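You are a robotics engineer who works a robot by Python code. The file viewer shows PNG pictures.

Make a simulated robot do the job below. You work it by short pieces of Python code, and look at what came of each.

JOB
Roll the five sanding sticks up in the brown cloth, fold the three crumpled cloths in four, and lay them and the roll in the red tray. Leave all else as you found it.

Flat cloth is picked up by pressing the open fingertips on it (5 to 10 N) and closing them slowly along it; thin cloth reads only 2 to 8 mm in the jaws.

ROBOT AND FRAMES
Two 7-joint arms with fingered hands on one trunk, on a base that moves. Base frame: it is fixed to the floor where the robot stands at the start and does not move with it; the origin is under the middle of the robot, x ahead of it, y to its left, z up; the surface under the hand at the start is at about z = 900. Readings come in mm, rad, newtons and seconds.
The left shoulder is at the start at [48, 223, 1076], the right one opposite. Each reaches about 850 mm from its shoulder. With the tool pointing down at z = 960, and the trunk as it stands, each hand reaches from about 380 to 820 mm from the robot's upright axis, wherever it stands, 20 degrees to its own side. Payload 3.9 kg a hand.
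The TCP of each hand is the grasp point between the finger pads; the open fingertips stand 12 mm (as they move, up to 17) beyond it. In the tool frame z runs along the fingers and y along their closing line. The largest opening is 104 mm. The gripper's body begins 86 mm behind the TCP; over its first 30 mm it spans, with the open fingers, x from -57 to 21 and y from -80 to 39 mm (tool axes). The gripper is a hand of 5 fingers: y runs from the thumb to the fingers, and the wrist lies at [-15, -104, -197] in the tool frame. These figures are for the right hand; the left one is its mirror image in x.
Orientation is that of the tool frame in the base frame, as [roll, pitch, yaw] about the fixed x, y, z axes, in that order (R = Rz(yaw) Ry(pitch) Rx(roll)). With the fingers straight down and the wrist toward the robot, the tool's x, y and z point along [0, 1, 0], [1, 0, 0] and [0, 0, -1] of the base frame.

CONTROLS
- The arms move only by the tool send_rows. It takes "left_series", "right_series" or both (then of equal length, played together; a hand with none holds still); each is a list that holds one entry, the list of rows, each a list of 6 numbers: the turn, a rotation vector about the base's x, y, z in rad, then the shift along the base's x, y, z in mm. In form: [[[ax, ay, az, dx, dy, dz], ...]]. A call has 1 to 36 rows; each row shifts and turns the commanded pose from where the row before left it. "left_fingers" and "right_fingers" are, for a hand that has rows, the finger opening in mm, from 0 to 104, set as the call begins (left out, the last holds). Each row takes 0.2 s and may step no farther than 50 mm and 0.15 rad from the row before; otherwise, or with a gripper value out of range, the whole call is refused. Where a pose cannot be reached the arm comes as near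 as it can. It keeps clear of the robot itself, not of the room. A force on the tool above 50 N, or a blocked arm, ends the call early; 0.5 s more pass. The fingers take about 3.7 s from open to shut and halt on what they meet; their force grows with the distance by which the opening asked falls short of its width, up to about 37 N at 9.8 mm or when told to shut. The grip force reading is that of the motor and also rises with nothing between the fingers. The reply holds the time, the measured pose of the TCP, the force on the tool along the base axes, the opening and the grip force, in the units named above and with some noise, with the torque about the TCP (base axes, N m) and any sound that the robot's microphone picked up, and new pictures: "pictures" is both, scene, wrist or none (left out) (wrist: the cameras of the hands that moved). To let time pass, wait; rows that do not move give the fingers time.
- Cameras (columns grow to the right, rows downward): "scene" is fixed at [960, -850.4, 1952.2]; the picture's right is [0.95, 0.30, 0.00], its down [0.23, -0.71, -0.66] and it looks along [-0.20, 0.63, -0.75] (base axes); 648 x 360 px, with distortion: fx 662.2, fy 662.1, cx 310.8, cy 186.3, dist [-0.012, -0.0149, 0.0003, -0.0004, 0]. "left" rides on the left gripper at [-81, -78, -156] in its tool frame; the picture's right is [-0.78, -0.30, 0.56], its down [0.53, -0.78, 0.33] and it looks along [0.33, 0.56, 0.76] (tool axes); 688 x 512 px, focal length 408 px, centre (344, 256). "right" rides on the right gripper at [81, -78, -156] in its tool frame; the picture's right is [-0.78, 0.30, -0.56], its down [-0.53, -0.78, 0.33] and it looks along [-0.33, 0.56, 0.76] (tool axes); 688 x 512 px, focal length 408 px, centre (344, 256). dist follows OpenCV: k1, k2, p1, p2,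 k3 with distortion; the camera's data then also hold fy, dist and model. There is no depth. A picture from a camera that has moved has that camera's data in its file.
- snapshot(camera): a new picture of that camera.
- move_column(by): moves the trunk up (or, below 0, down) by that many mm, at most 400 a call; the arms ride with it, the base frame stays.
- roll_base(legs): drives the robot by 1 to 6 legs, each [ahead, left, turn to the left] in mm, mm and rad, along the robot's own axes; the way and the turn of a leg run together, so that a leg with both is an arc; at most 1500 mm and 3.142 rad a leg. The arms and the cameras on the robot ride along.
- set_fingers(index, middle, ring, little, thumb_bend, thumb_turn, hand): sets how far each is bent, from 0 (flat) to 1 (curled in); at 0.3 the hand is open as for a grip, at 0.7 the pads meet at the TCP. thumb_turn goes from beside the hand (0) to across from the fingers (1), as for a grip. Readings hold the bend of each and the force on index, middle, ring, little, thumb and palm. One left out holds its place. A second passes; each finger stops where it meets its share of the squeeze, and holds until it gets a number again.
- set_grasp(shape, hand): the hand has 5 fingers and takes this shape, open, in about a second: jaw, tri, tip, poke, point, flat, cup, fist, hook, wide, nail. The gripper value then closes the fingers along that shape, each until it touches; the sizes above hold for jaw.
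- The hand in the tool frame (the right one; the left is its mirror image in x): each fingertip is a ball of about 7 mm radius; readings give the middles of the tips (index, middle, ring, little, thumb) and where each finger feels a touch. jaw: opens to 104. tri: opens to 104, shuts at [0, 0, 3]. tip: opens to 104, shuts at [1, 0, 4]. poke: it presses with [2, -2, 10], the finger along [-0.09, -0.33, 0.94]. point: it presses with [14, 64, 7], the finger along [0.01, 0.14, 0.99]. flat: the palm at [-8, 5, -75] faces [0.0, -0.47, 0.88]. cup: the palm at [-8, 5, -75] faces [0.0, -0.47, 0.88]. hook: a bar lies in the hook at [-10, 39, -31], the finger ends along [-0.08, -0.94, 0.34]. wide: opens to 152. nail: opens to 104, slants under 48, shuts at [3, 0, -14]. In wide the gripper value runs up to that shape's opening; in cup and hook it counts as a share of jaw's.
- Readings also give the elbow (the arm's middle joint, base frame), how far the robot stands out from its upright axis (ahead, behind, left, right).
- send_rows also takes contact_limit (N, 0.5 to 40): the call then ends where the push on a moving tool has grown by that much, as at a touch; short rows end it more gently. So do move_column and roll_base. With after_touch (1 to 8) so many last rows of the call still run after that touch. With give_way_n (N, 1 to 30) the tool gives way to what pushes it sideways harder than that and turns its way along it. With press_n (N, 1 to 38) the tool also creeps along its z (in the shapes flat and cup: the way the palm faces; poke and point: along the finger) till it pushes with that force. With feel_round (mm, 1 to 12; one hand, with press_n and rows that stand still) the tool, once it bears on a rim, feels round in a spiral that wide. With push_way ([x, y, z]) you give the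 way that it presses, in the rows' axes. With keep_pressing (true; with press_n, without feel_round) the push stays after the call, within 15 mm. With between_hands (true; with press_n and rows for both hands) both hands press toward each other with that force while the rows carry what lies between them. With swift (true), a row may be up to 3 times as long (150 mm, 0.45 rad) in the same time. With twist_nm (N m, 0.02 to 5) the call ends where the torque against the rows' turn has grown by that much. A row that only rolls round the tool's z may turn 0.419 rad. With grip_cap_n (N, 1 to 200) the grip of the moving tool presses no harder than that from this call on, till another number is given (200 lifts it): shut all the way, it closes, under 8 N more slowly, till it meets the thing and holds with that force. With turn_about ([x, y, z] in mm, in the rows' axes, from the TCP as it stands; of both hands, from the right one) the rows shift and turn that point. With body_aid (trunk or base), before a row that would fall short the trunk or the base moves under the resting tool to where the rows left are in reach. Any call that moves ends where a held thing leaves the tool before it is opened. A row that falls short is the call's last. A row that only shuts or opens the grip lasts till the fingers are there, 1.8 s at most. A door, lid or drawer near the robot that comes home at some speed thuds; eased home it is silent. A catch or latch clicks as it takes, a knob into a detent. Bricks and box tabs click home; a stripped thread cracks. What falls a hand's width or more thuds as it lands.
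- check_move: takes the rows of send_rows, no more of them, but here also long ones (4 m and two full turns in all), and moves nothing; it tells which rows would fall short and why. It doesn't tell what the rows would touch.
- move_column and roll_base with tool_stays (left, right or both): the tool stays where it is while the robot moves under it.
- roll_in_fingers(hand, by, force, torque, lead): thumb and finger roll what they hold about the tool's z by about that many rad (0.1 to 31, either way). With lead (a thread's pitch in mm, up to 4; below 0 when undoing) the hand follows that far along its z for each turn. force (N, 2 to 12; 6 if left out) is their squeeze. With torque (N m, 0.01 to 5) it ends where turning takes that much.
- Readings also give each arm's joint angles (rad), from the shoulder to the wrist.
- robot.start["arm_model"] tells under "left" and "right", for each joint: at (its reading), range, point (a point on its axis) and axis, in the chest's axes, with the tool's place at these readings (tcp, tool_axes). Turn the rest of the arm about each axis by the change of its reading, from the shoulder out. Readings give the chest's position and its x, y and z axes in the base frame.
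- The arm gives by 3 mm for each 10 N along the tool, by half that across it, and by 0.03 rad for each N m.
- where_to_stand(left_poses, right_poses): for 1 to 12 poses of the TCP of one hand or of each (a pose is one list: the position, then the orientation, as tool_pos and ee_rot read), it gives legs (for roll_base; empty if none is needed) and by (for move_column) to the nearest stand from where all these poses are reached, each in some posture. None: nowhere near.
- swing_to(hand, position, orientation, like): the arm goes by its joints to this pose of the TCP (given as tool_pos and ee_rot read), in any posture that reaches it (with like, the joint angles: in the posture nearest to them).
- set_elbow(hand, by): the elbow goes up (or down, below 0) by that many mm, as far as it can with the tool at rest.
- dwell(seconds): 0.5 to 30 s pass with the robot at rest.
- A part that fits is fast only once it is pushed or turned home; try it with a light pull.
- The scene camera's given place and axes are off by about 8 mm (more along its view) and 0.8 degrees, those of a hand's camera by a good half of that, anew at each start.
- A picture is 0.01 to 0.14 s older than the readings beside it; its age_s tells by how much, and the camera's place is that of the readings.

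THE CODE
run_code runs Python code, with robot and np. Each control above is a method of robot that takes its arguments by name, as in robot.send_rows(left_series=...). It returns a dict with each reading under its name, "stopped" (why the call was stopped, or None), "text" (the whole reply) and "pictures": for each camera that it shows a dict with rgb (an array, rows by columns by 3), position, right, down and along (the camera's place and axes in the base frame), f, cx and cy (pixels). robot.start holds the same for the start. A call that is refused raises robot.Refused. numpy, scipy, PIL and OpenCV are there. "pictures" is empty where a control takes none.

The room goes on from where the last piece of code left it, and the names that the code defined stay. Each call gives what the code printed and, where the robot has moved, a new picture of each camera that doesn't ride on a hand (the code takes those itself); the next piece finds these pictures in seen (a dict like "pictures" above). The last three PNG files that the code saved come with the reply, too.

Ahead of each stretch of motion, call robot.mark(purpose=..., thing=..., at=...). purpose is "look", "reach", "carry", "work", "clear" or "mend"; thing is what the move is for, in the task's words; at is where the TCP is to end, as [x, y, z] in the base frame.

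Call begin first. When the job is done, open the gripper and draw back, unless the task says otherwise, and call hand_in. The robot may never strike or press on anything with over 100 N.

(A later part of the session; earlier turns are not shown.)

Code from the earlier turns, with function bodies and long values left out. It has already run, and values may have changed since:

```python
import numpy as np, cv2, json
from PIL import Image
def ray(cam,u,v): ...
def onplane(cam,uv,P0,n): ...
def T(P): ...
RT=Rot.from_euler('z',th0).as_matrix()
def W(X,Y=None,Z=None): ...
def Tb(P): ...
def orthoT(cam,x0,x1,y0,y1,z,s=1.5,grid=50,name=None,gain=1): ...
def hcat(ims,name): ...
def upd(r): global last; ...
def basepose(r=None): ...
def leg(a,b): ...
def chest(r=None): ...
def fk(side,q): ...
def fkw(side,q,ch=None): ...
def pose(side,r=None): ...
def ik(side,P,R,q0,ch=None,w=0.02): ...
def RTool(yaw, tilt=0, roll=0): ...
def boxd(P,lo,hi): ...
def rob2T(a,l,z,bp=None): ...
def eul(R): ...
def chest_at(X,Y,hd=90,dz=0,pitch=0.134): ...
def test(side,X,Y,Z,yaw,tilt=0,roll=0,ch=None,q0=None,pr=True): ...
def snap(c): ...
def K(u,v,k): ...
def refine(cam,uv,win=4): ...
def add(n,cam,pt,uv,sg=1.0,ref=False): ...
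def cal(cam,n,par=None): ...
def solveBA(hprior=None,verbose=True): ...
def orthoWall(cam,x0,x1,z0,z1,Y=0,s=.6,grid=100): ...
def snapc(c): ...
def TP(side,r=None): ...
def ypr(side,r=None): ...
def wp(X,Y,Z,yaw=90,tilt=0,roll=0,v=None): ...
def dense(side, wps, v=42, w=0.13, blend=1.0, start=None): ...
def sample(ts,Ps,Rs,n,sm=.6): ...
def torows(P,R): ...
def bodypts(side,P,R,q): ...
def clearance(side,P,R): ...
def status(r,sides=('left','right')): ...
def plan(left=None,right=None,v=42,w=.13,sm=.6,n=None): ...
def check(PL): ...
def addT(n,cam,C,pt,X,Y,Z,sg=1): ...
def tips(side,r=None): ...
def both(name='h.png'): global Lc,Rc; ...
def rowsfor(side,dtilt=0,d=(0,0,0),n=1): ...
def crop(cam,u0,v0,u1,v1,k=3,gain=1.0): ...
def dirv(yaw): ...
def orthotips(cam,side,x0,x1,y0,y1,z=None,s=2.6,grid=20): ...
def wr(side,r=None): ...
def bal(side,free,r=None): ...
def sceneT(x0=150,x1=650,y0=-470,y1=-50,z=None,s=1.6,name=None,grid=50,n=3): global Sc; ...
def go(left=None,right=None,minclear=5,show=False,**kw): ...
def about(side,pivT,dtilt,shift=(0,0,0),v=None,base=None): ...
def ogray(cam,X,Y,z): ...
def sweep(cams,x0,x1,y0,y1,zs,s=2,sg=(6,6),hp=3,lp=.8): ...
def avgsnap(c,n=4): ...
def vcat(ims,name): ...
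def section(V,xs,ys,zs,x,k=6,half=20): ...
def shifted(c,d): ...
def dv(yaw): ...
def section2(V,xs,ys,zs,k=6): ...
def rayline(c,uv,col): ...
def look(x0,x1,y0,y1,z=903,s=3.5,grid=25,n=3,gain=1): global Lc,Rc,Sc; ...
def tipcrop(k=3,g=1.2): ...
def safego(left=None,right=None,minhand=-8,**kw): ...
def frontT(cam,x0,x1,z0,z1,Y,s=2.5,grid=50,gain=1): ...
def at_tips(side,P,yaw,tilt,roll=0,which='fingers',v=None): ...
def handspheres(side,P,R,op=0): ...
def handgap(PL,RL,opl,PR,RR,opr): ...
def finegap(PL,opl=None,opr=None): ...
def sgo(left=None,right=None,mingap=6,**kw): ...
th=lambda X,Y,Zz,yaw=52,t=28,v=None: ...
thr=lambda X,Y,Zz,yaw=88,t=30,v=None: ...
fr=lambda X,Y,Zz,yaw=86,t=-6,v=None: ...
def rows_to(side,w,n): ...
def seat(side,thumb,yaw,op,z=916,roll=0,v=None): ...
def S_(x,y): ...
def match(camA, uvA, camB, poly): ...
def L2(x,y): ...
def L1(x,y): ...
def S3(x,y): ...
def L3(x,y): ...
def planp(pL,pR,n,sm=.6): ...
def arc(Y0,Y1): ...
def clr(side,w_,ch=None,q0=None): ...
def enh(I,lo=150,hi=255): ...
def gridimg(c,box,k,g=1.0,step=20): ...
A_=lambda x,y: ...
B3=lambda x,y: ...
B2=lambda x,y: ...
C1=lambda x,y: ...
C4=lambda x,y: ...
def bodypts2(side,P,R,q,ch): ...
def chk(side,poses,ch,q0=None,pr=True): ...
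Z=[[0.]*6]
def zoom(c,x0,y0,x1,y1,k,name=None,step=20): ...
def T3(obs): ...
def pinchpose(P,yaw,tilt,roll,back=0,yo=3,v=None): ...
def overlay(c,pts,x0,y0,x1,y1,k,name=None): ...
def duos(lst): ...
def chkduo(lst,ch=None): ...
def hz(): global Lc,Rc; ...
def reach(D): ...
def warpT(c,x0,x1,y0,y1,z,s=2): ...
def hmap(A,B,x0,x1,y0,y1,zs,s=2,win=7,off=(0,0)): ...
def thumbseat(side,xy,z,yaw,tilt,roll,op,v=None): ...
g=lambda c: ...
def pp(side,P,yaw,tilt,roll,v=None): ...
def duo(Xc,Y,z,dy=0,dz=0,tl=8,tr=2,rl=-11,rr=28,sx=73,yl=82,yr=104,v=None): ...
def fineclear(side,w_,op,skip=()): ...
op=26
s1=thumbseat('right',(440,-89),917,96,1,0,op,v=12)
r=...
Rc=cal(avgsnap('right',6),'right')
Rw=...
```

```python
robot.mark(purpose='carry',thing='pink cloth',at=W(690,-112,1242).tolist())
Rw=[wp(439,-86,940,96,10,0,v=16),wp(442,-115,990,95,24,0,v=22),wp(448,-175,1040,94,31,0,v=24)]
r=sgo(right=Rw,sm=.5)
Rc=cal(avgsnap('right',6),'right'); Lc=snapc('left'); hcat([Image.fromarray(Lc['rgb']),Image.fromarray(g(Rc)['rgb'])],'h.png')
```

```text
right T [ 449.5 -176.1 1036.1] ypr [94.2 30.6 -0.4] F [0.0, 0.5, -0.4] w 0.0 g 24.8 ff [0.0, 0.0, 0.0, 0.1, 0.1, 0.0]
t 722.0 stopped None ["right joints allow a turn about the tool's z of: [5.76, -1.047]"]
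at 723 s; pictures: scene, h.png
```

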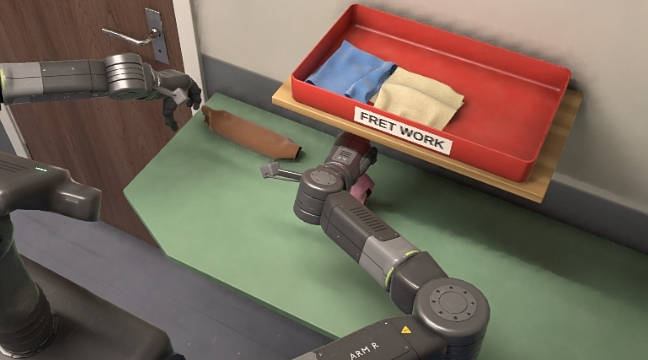

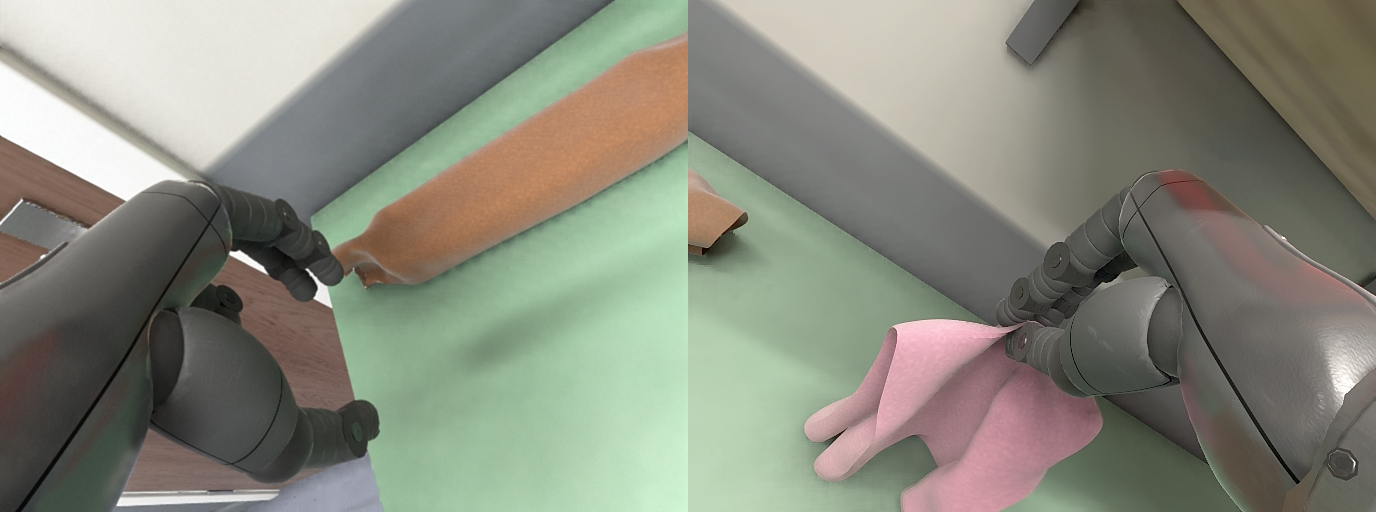

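```python
Rw=[wp(455,-235,1052,93,29,0),wp(490,-330,1078,92,20,0),wp(570,-378,1170,91,9,0),wp(650,-362,1300,90,3,0),wp(686,-325,1375,90,2,0)]
Rw2=[wp(688,-265,1385,90,2,0),wp(688,-200,1362,90,0,0,v=24),wp(688,-158,1305,90,0,0,v=20),wp(688,-128,1262,90,0,0,v=14),wp(688,-110,1244,90,0,0,v=10)]
go(right=Rw+Rw2,dry=True,v=36)
for w_ in Rw+Rw2: print(fineclear('right',w_,0))
```

```text
right rows 32 near {'shelf': (15, 'body', 2), 'trayF': (33, 'body', 2)} ikerr 14.3 q [ 1.99  0.54 -1.64  0.65 -1.57  1.26 -2.99]
hands apart (172, 'cam', 'cam', 0)
right hand would fall short: row 26, 28, 29, 30 (row 26: joint 7 at its end (1 is at the shoulder); short by 13.0 mm and 0.0 rad; another posture of the arm reaches the last pose; with body_aid the robot looks for a place from which the rows are in reach)
right fingertips at the last pose, as now bent (base frame): [[1017.0, 15.0, 1240.0], [1036.0, 13.0, 1239.0], [1051.0, 2.0, 1310.0], [1062.0, -1.0, 1313.0], [1025.0, 3.0, 1240.0]]
[(35, 9, 'shelf'), (36, 10, 'shelf'), (36, 11, 'shelf')]
[(62, 7, 'shelf'), (66, 8, 'shelf'), (69, 6, 'shelf')]
[(72, 6, 'shelf'), (75, 6, 'trayF'), (84, 5, 'shelf')]
[(80, 5, 'trayF'), (84, 6, 'trayF'), (87, 4, 'trayF')]
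[(103, 4, 'trayF'), (112, 5, 'trayF'), (116, 0, 'trayF')]
[(95, 4, 'trayF'), (104, 0, 'trayF'), (113, 5, 'trayF')]
[(86, 4, 'trayF'), (91, 0, 'trayF'), (96, 4, 'trayR')]
[(60, 4, 'trayR'), (68, 0, 'trayR'), (68, 5, 'trayR')]
[(40, 8, 'trayR'), (41, 5, 'shelf'), (52, 1, 'shelf')]
[(23, 5, 'shelf'), (26, 8, 'trayR'), (34, 1, 'shelf')]
at 723 s; pictures: scene
```

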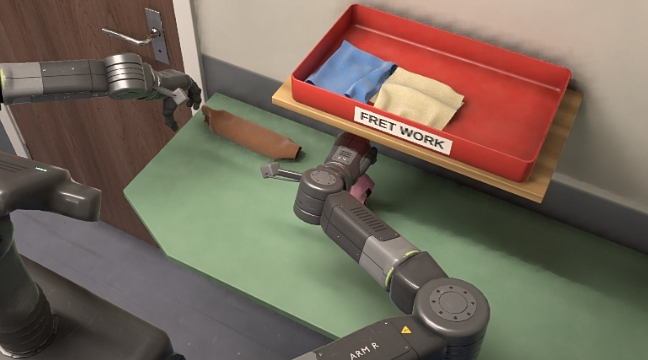

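```python
Rw=[wp(455,-235,1048,93,29,0),wp(490,-330,1076,92,20,0),wp(570,-378,1170,91,9,0),wp(650,-362,1300,88,4,0),wp(682,-335,1365,87,4,0)]
r=sgo(right=Rw,v=36)
Rc=cal(avgsnap('right',6),'right'); zoom(g(Rc),100,260,480,512,3,'z1.png')
Sc=snapc('scene'); Sc['rgb']=np.mean([snapc('scene')['rgb'] for _ in range(5)],0).astype(np.uint8); zoom(g(Sc),420,100,600,270,5,'s.png',10)
```

```text
right T [ 681.5 -335.4 1364.3] ypr [86.8  4.1  0. ] F [0.2, 0.0, -0.3] w 0.0 g 25.0 ff [0.1, 0.0, 0.1, 0.0, 0.0, 0.0]
t 727.6 stopped None ["right joints allow a turn about the tool's z of: [1.745, -0.349]"]
at 728 s; pictures: scene, z1.png, s.png
```

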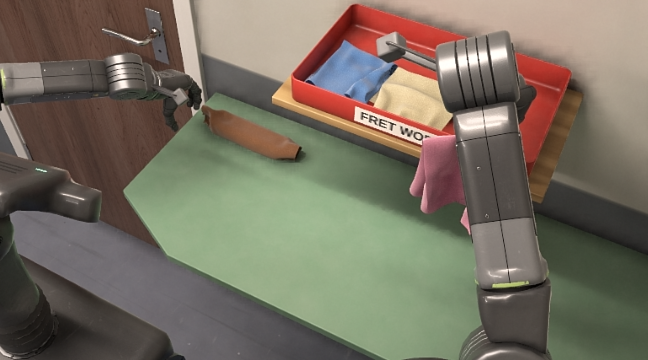

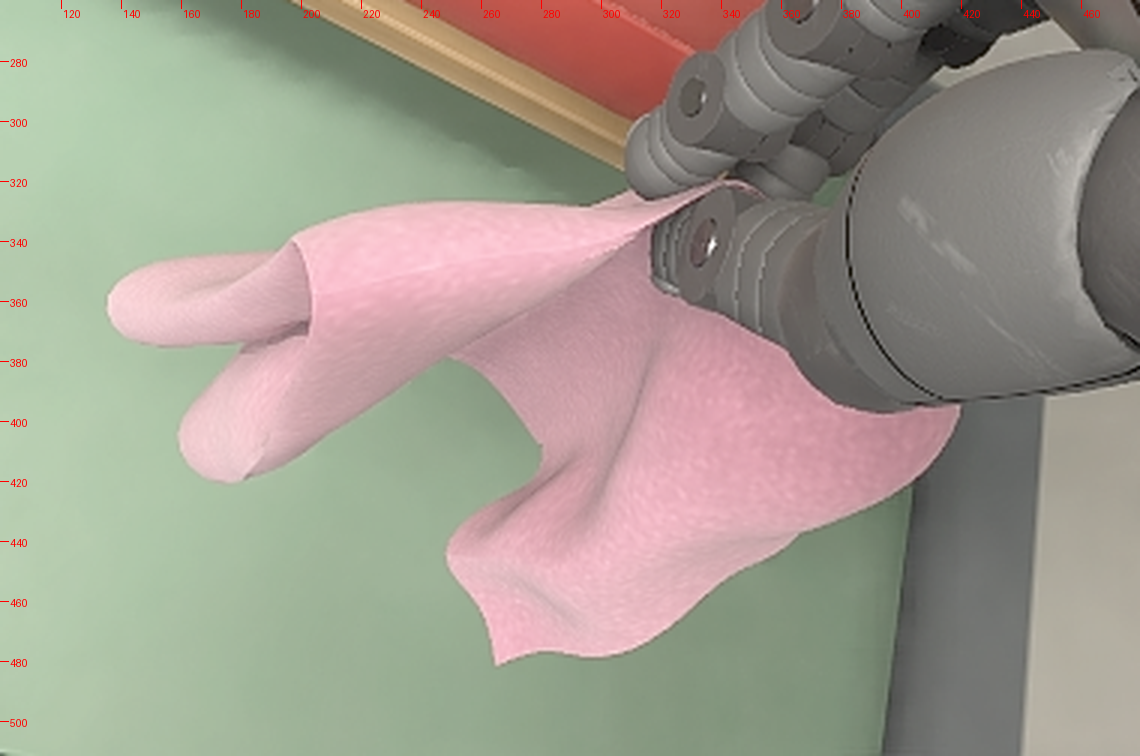

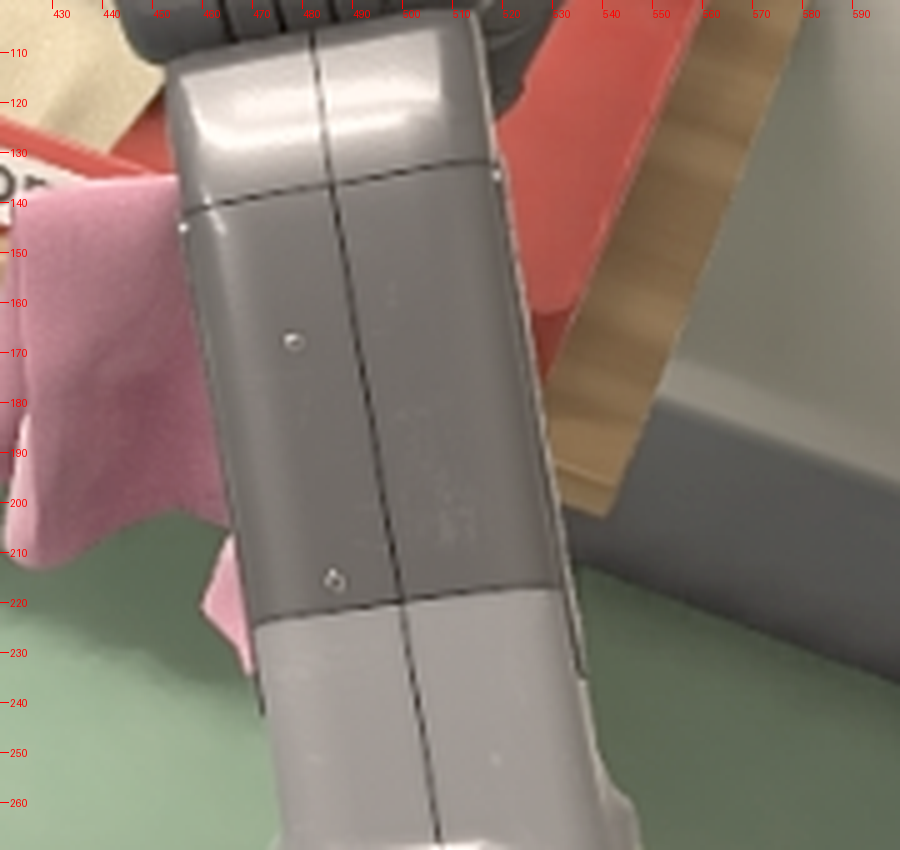

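```python
Rw=[wp(686,-305,1318,87,0,0),wp(689,-250,1299,87,0,0,v=24),wp(690,-200,1277,86,3,0,v=22),wp(690,-158,1253,86,8,0,v=20),wp(690,-108,1243,85,13,0,v=16)]
go(right=Rw,dry=True,v=30)
PLn=plan(None,Rw,30)
print(min(fineclear('right',(p,R.as_matrix()),0)[0] for p,R in zip(*PLn['right'])))
print(reach(dict(right=Rw+[wp(690,-92,1248,85,16,0)])))
```

```text
right rows 15 near {'trayR': (38, 'body', 15)} ikerr 0.0 q [ 1.87  0.7  -1.41  0.99 -1.9   1.16 -2.75]
hands apart (444, 'cam', 'cam', 13)
every row is in reach
right fingertips at the last pose, as now bent (base frame): [[1021.0, 18.0, 1239.0], [1040.0, 15.0, 1239.0], [1049.0, -12.0, 1306.0], [1060.0, -17.0, 1310.0], [1028.0, 7.0, 1237.0]]
(7, 4, 'trayF')
every row is in reach
at 728 s; pictures: scene
```

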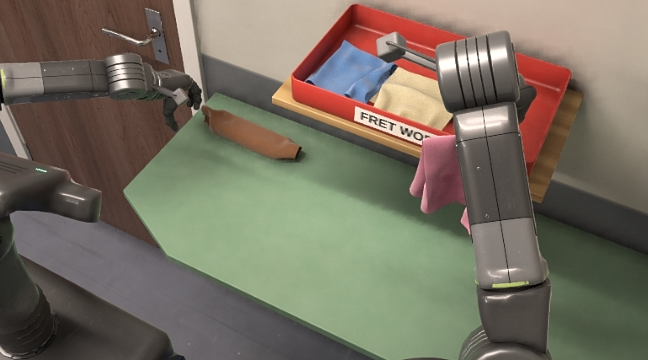

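```python
Rw=[wp(686,-305,1324,87,0,0),wp(689,-250,1305,87,0,0,v=24),wp(690,-200,1280,86,3,0,v=22),wp(690,-158,1254,86,8,0,v=20),wp(690,-108,1243,85,13,0,v=16)]
r=sgo(right=Rw,v=30)
Rc=cal(avgsnap('right',6),'right'); Image.fromarray(g(Rc)['rgb']).save('h.png')
orthoT(Rc,560,790,-270,-40,1228,s=4,grid=25,name='o.png')
```

```text
right T [ 689.6 -107.8 1243.3] ypr [85.4 13.1  0.2] F [0.2, 0.0, 0.5] w 0.0 g 24.5 ff [0.1, 0.0, 0.0, 0.1, 0.1, 0.0]
t 731.3 stopped None ["right joints allow a turn about the tool's z of: [1.222, -0.175]"]
at 731 s; pictures: scene, h.png, o.png
```

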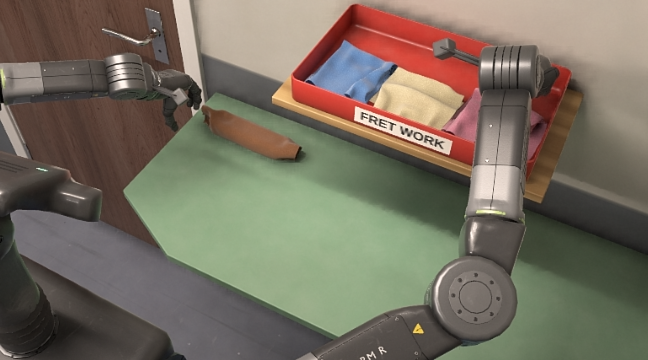

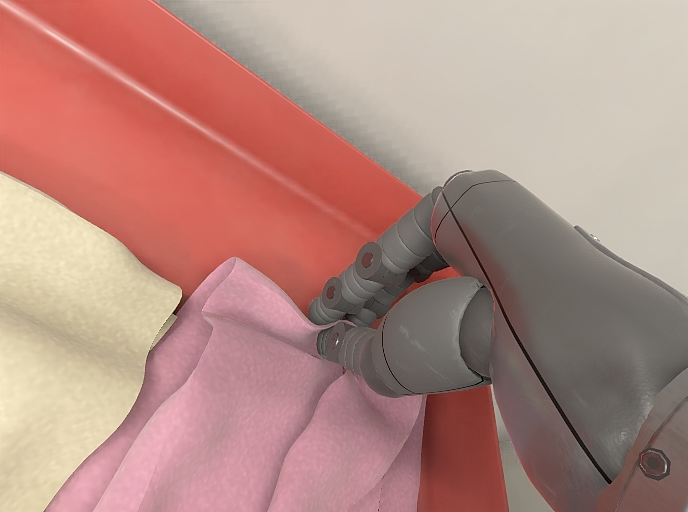

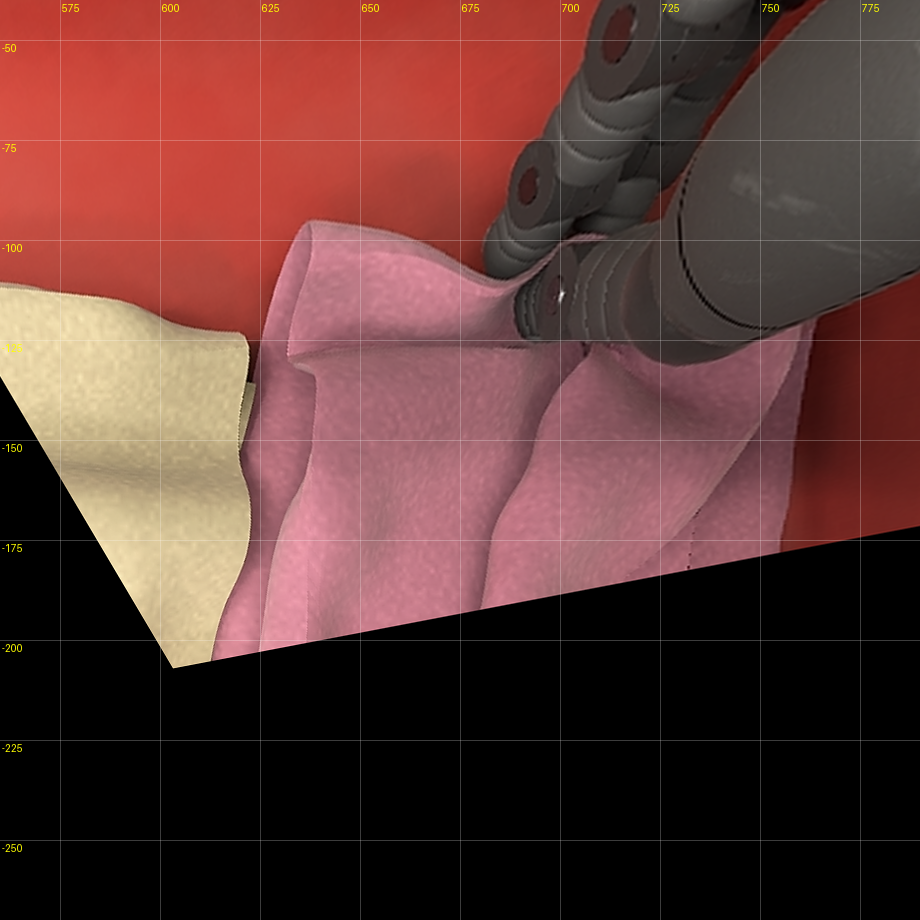

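```python
robot.mark(purpose='clear',thing='pink cloth',at=W(695,-190,1325).tolist())
r=upd(robot.send_rows(right_series=[Z+rowsfor('right',2,(0,13,2),5)],right_fingers=30)); status(r,['right'])
Rw=[wp(691,-94,1272,85,18,0,v=14),wp(712,-190,1325,86,6,4)]
print(reach(dict(right=Rw)))
r=sgo(right=Rw,v=26,sm=.4)
Rc=cal(avgsnap('right',8),'right'); Image.fromarray(g(Rc)['rgb']).save('h.png')
orthoT(Rc,560,790,-270,-40,1228,s=4,grid=25,name='o.png')
```

```text
right T [ 690.3  -94.7 1245. ] ypr [85.1 14.9  0. ] F [0.2, 0.0, -0.2] w 30.9 g 0.0 ff [0.1, 0.0, 0.1, 0.0, 0.0, 0.1]
t 734.1 stopped None ["right joints allow a turn about the tool's z of: [1.222, -0.175]"]
every row is in reach
right T [ 712.3 -189.8 1325.3] ypr [85.9  6.3  4. ] F [0.2, 0.3, -0.3] w 30.9 g 0.0 ff [0.0, 0.0, 0.0, 0.1, 0.0, 0.0]
t 736.2 stopped None ["right joints allow a turn about the tool's z of: [1.396, 0.0]"]
at 736 s; pictures: scene, h.png, o.png
```

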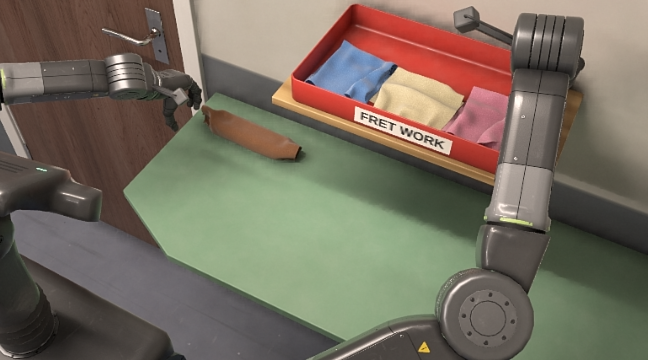

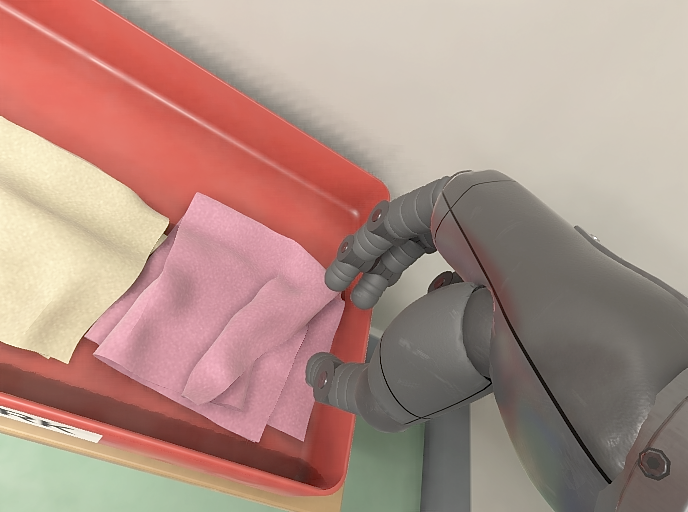

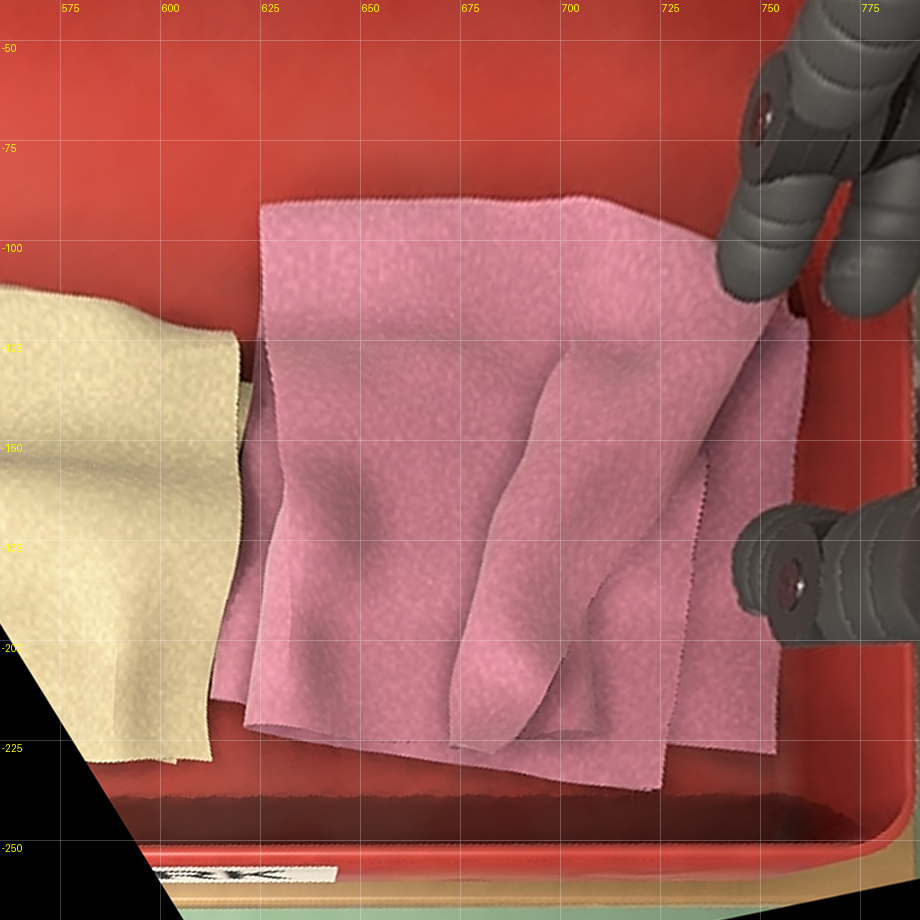

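```python
Rw=[wp(690,-320,1325,87,6,2),wp(600,-395,1230,90,8,0),wp(430,-380,1070,93,12,0),wp(315,-250,1000,95,12,0),wp(282,-135,985,96,10,0)]
Lw=[wp(64,-160,992,92,7,0),wp(63,-135,985,92,8,0)]
go(left=Lw,right=Rw,dry=True)
robot.mark(purpose='reach',thing='roll',at=W(278,-98,920).tolist())
r=sgo(left=Lw,right=Rw,rf=58,lf=58)
look(10,340,-190,-10,z=925,s=3.6,n=8)
```

```text
left rows 22 near {} ikerr 0.0 q [ 1.7   0.73 -1.92  1.34 -2.07  0.74 -2.18]
right rows 22 near {'shelf': (-4, 'wrist', 22), 'trayF': (26, 'fore25', 22), 'trayL': (26, 'fore25', 22)} ikerr 0.0 q [ 1.51  0.04 -1.63  1.02 -2.33  1.02 -2.01]
hands apart (3, 'cam', 'cam', 21)
every row is in reach
left fingertips at the last pose, as now bent (base frame): [[421.0, 137.0, 986.0], [404.0, 141.0, 986.0], [381.0, 94.0, 1039.0], [370.0, 94.0, 1045.0], [403.0, 71.0, 977.0]]
right fingertips at the last pose, as now bent (base frame): [[617.0, 86.0, 984.0], [635.0, 85.0, 984.0], [648.0, 45.0, 1038.0], [659.0, 42.0, 1044.0], [622.0, 41.0, 978.0]]
right near {'shelf': (-4, 'wrist', 22), 'trayF': (26, 'fore25', 22), 'trayL': (26, 'fore25', 22)} ikerr 0.0
Traceback (most recent call last):
  File "code312", line 5, in <module>
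    r=sgo(left=Lw,right=Rw,rf=58,lf=58)
  File "code134", line 23, in sgo
    r=go(left=left,right=right,**kw)
  File "code44", line 10, in go
    if bad: raise RuntimeError('too close')
            ^^^^^^^^^^^^^^^^^^^^^^^^^^^^^^^
RuntimeError: too close
at 736 s; pictures: scene
```

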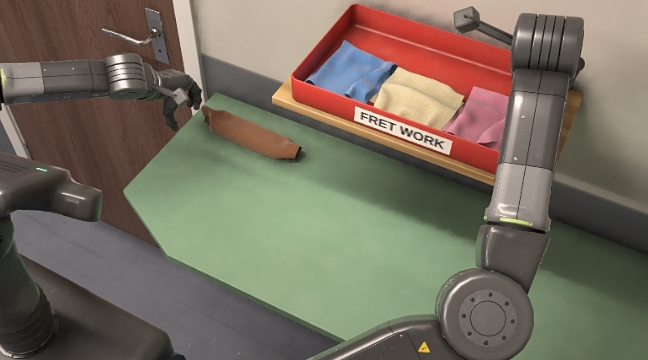

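```python
Rw=[wp(690,-320,1325,87,6,2),wp(600,-395,1230,90,8,2),wp(430,-380,1060,93,14,4),wp(315,-260,982,95,16,6),wp(283,-150,964,96,16,6)]
Lw=[wp(64,-170,985,91,10,-4),wp(62,-148,968,90,12,-6)]
go(left=Lw,right=Rw,dry=True); print(finegap(plan(Lw,Rw),58,58))
r=sgo(left=Lw,right=Rw,rf=58,lf=58)
look(10,340,-190,-10,z=925,s=3.6,n=8)
```

```text
left rows 22 near {} ikerr 0.0 q [ 1.64  0.83 -1.91  1.42 -2.16  0.58 -2.1 ]
right rows 22 near {'shelf': (39, 'wrist', 22)} ikerr 0.0 q [ 1.44  0.15 -1.66  1.23 -2.55  0.94 -1.77]
hands apart (45, 'cam', 'cam', 21)
every row is in reach
left fingertips at the last pose, as now bent (base frame): [[419.0, 124.0, 972.0], [403.0, 128.0, 971.0], [371.0, 80.0, 1017.0], [359.0, 80.0, 1023.0], [399.0, 59.0, 958.0]]
right fingertips at the last pose, as now bent (base frame): [[614.0, 71.0, 967.0], [632.0, 70.0, 965.0], [651.0, 25.0, 1012.0], [663.0, 21.0, 1017.0], [620.0, 27.0, 955.0]]
(64.5, (np.int64(14), np.int64(14)), 22)
left T [  61.4 -148.5  968.6] ypr [90.1 12.1 -5.9] F [-1.0, 0.4, -0.9] w 56.5 g 0.0 ff [0.0, 0.0, 0.0, 0.0, 0.0, 0.1]
right T [ 282.1 -151.2  964. ] ypr [96.4 15.8  5.9] F [0.1, 0.3, -0.3] w 57.1 g 0.1 ff [0.0, 0.1, 0.0, 0.0, 0.0, 0.0]
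t 741.0 stopped None ["left joints allow a turn about the tool's z of: [0.175, -2.094]", "right joints allow a turn about the tool's z of: [1.222, -0.524]"]
at 741 s; pictures: scene, h.png, o.png
```

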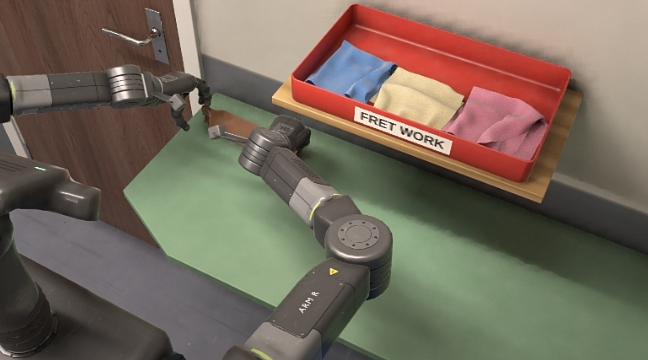

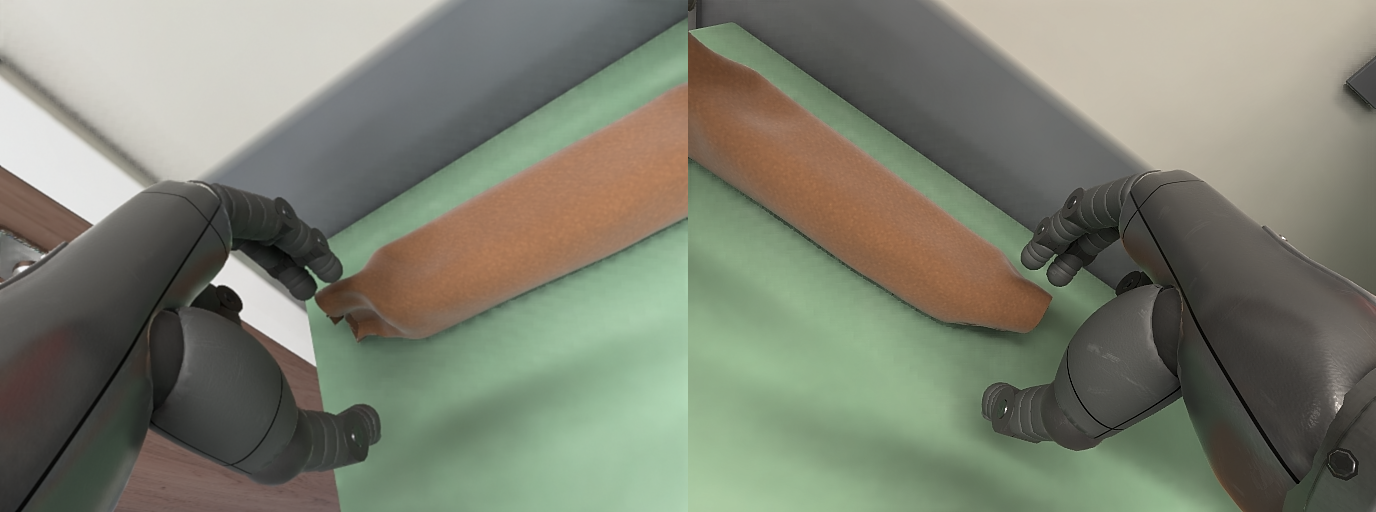

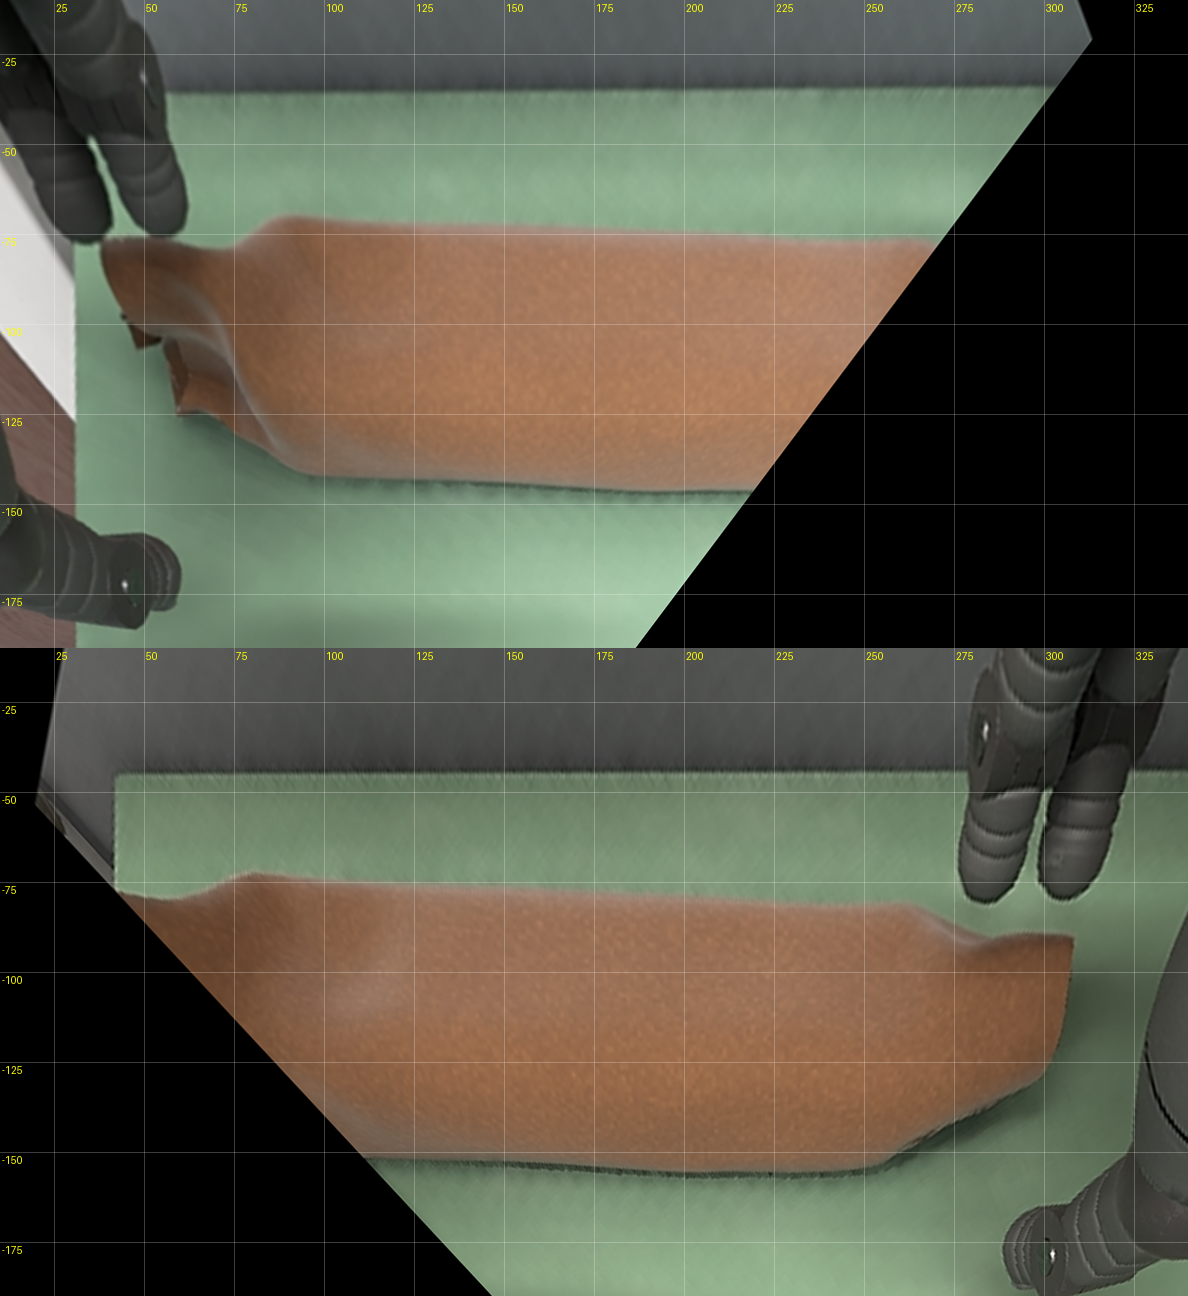

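```python
def onX(c,u,v,X):
    p=Tb(np.array(c['position'])); d=RT.T@ray(c,u,v); return (p+d*(X-p[0])/d[0]).round(1)
zoom(g(Lc),290,220,470,370,6,'z1.png',10); zoom(g(Rc),220,220,400,370,6,'z2.png',10)
Sc['rgb']=np.mean([snapc('scene')['rgb'] for _ in range(10)],0).astype(np.uint8); zoom(g(Sc),180,85,260,150,10,'s.png',10)
for X in (297,303): print(X,onX(Rc,363,293,X),onX(Rc,343,331,X))
for X in (38,44): print(X,onX(Lc,316,297,X),onX(Lc,334,322,X),onX(Lc,359,341,X))
```

```text
297 [ 297.  -114.3  948.9] [ 297.  -137.5  938. ]
303 [303.  -98.1 934.1] [ 303.  -123.5  922.1]
38 [ 38.  -77.6 922.6] [ 38.  -88.1 904. ] [ 38.  -86.7 869.6]
44 [ 44.  -88.5 934.1] [ 44.  -98.3 916.6] [ 44.  -97.1 884.4]
at 741 s; pictures: z1.png, z2.png, s.png
```

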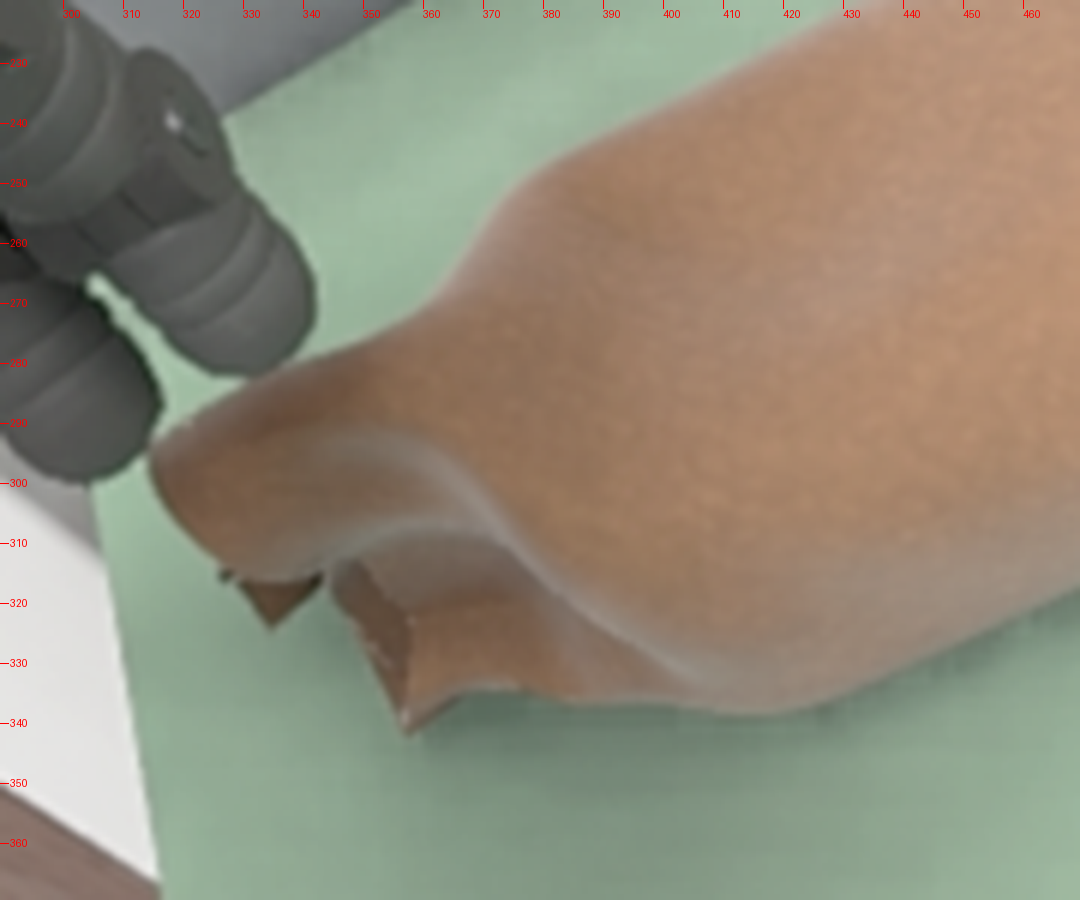

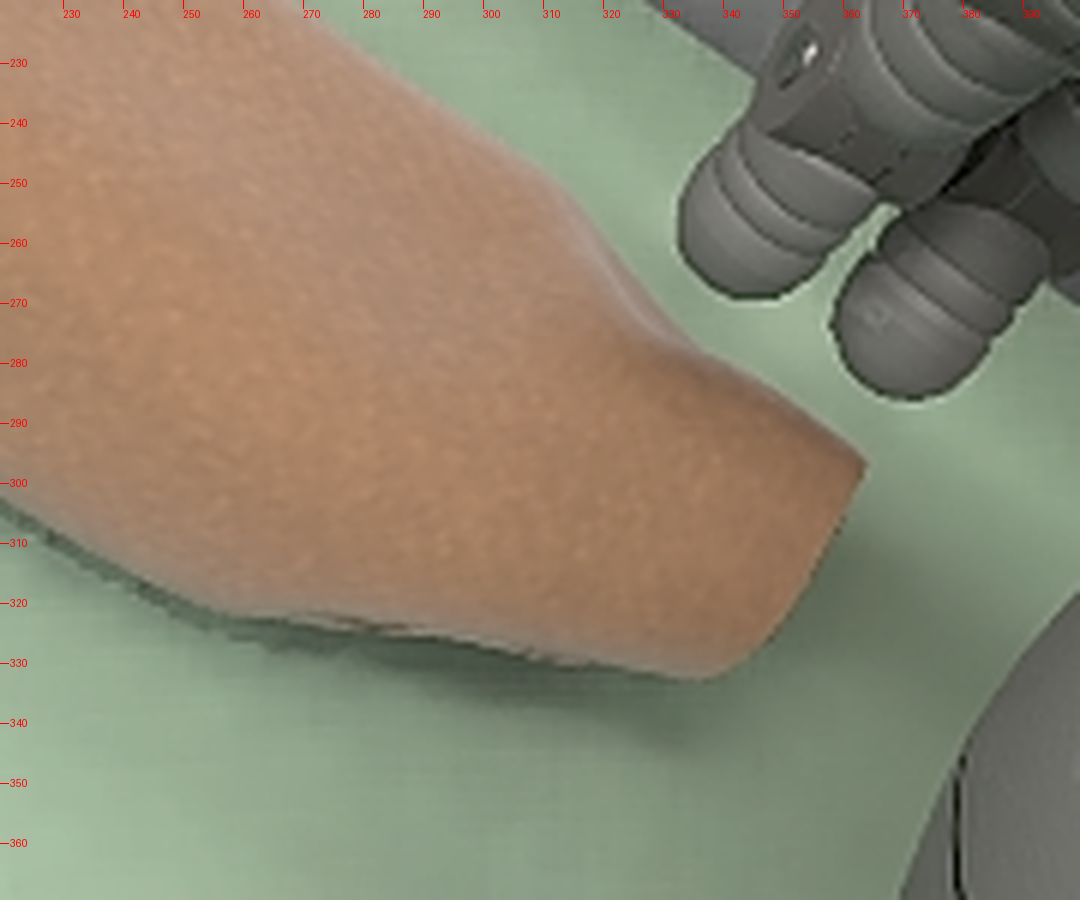

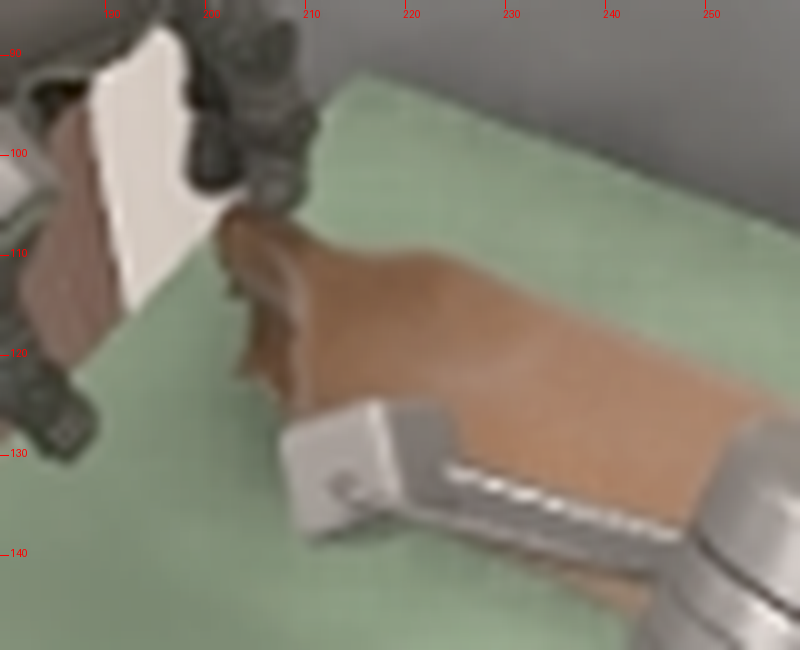

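```python
Lw=[wp(63,-106,962,91,11,-5),wp(63,-98,940,92,9,-5,v=16),wp(63,-98,918.5,92,7,-5,v=12)]
Rw=[wp(281,-114,960,95,13,5),wp(281,-106,940,94,10,5,v=16),wp(281,-106,918.5,94,8,5,v=12)]
go(left=Lw,right=Rw,dry=True,v=22); print(finegap(plan(Lw,Rw),58,58))
r=sgo(left=Lw,right=Rw,v=22,sm=.4)
print(Tb(tips('left'))[[0,1,4]].round(1),Tb(tips('right'))[[0,1,4]].round(1))
both(); hcat([zoom(g(Lc),250,190,560,470,3),zoom(g(Rc),130,190,440,470,3)],'z1.png')
```

```text
left rows 8 near {} ikerr 0.0 q [ 1.53  0.6  -1.9   1.01 -1.87  0.54 -2.39]
right rows 8 near {'shelf': (28, 'fore25', 4)} ikerr 0.0 q [ 1.4  -0.07 -1.65  0.7  -2.25  0.79 -2.1 ]
hands apart (26, 'cam', 'cam', 4)
every row is in reach
left fingertips at the last pose, as now bent (base frame): [[430.0, 176.0, 919.0], [413.0, 179.0, 918.0], [384.0, 133.0, 969.0], [373.0, 133.0, 975.0], [410.0, 105.0, 911.0]]
right fingertips at the last pose, as now bent (base frame): [[625.0, 130.0, 921.0], [642.0, 128.0, 919.0], [657.0, 75.0, 970.0], [670.0, 72.0, 975.0], [625.0, 57.0, 910.0]]
(46.0, (np.int64(14), np.int64(14)), 6)
left T [ 62.6 -97.7 917.3] ypr [91.9  7.1 -5.1] F [-0.7, 0.9, -0.8] w 56.5 g 0.1 ff [0.0, 0.0, 0.0, 0.1, 0.0, 0.1]
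right T [ 281.2 -104.7  918.8] ypr [93.6  8.2  5.1] F [0.0, 0.0, 0.0] w 57.1 g 0.1 ff [0.0, 0.0, 0.1, 0.1, 0.0, 0.1]
t 743.4 stopped None ["left joints allow a turn about the tool's z of: [0.0, -1.222]", "right joints allow a turn about the tool's z of: [0.524, -0.349]"]
[[  69.5  -61.8  918.9]
 [  52.   -62.6  916.7]
 [  63.6 -134.1  910.6]] [[ 269.9  -69.3  921.2]
 [ 288.1  -67.3  918.9]
 [ 283.4 -140.9  910.6]]
at 743 s; pictures: scene, h.png, z1.png
```

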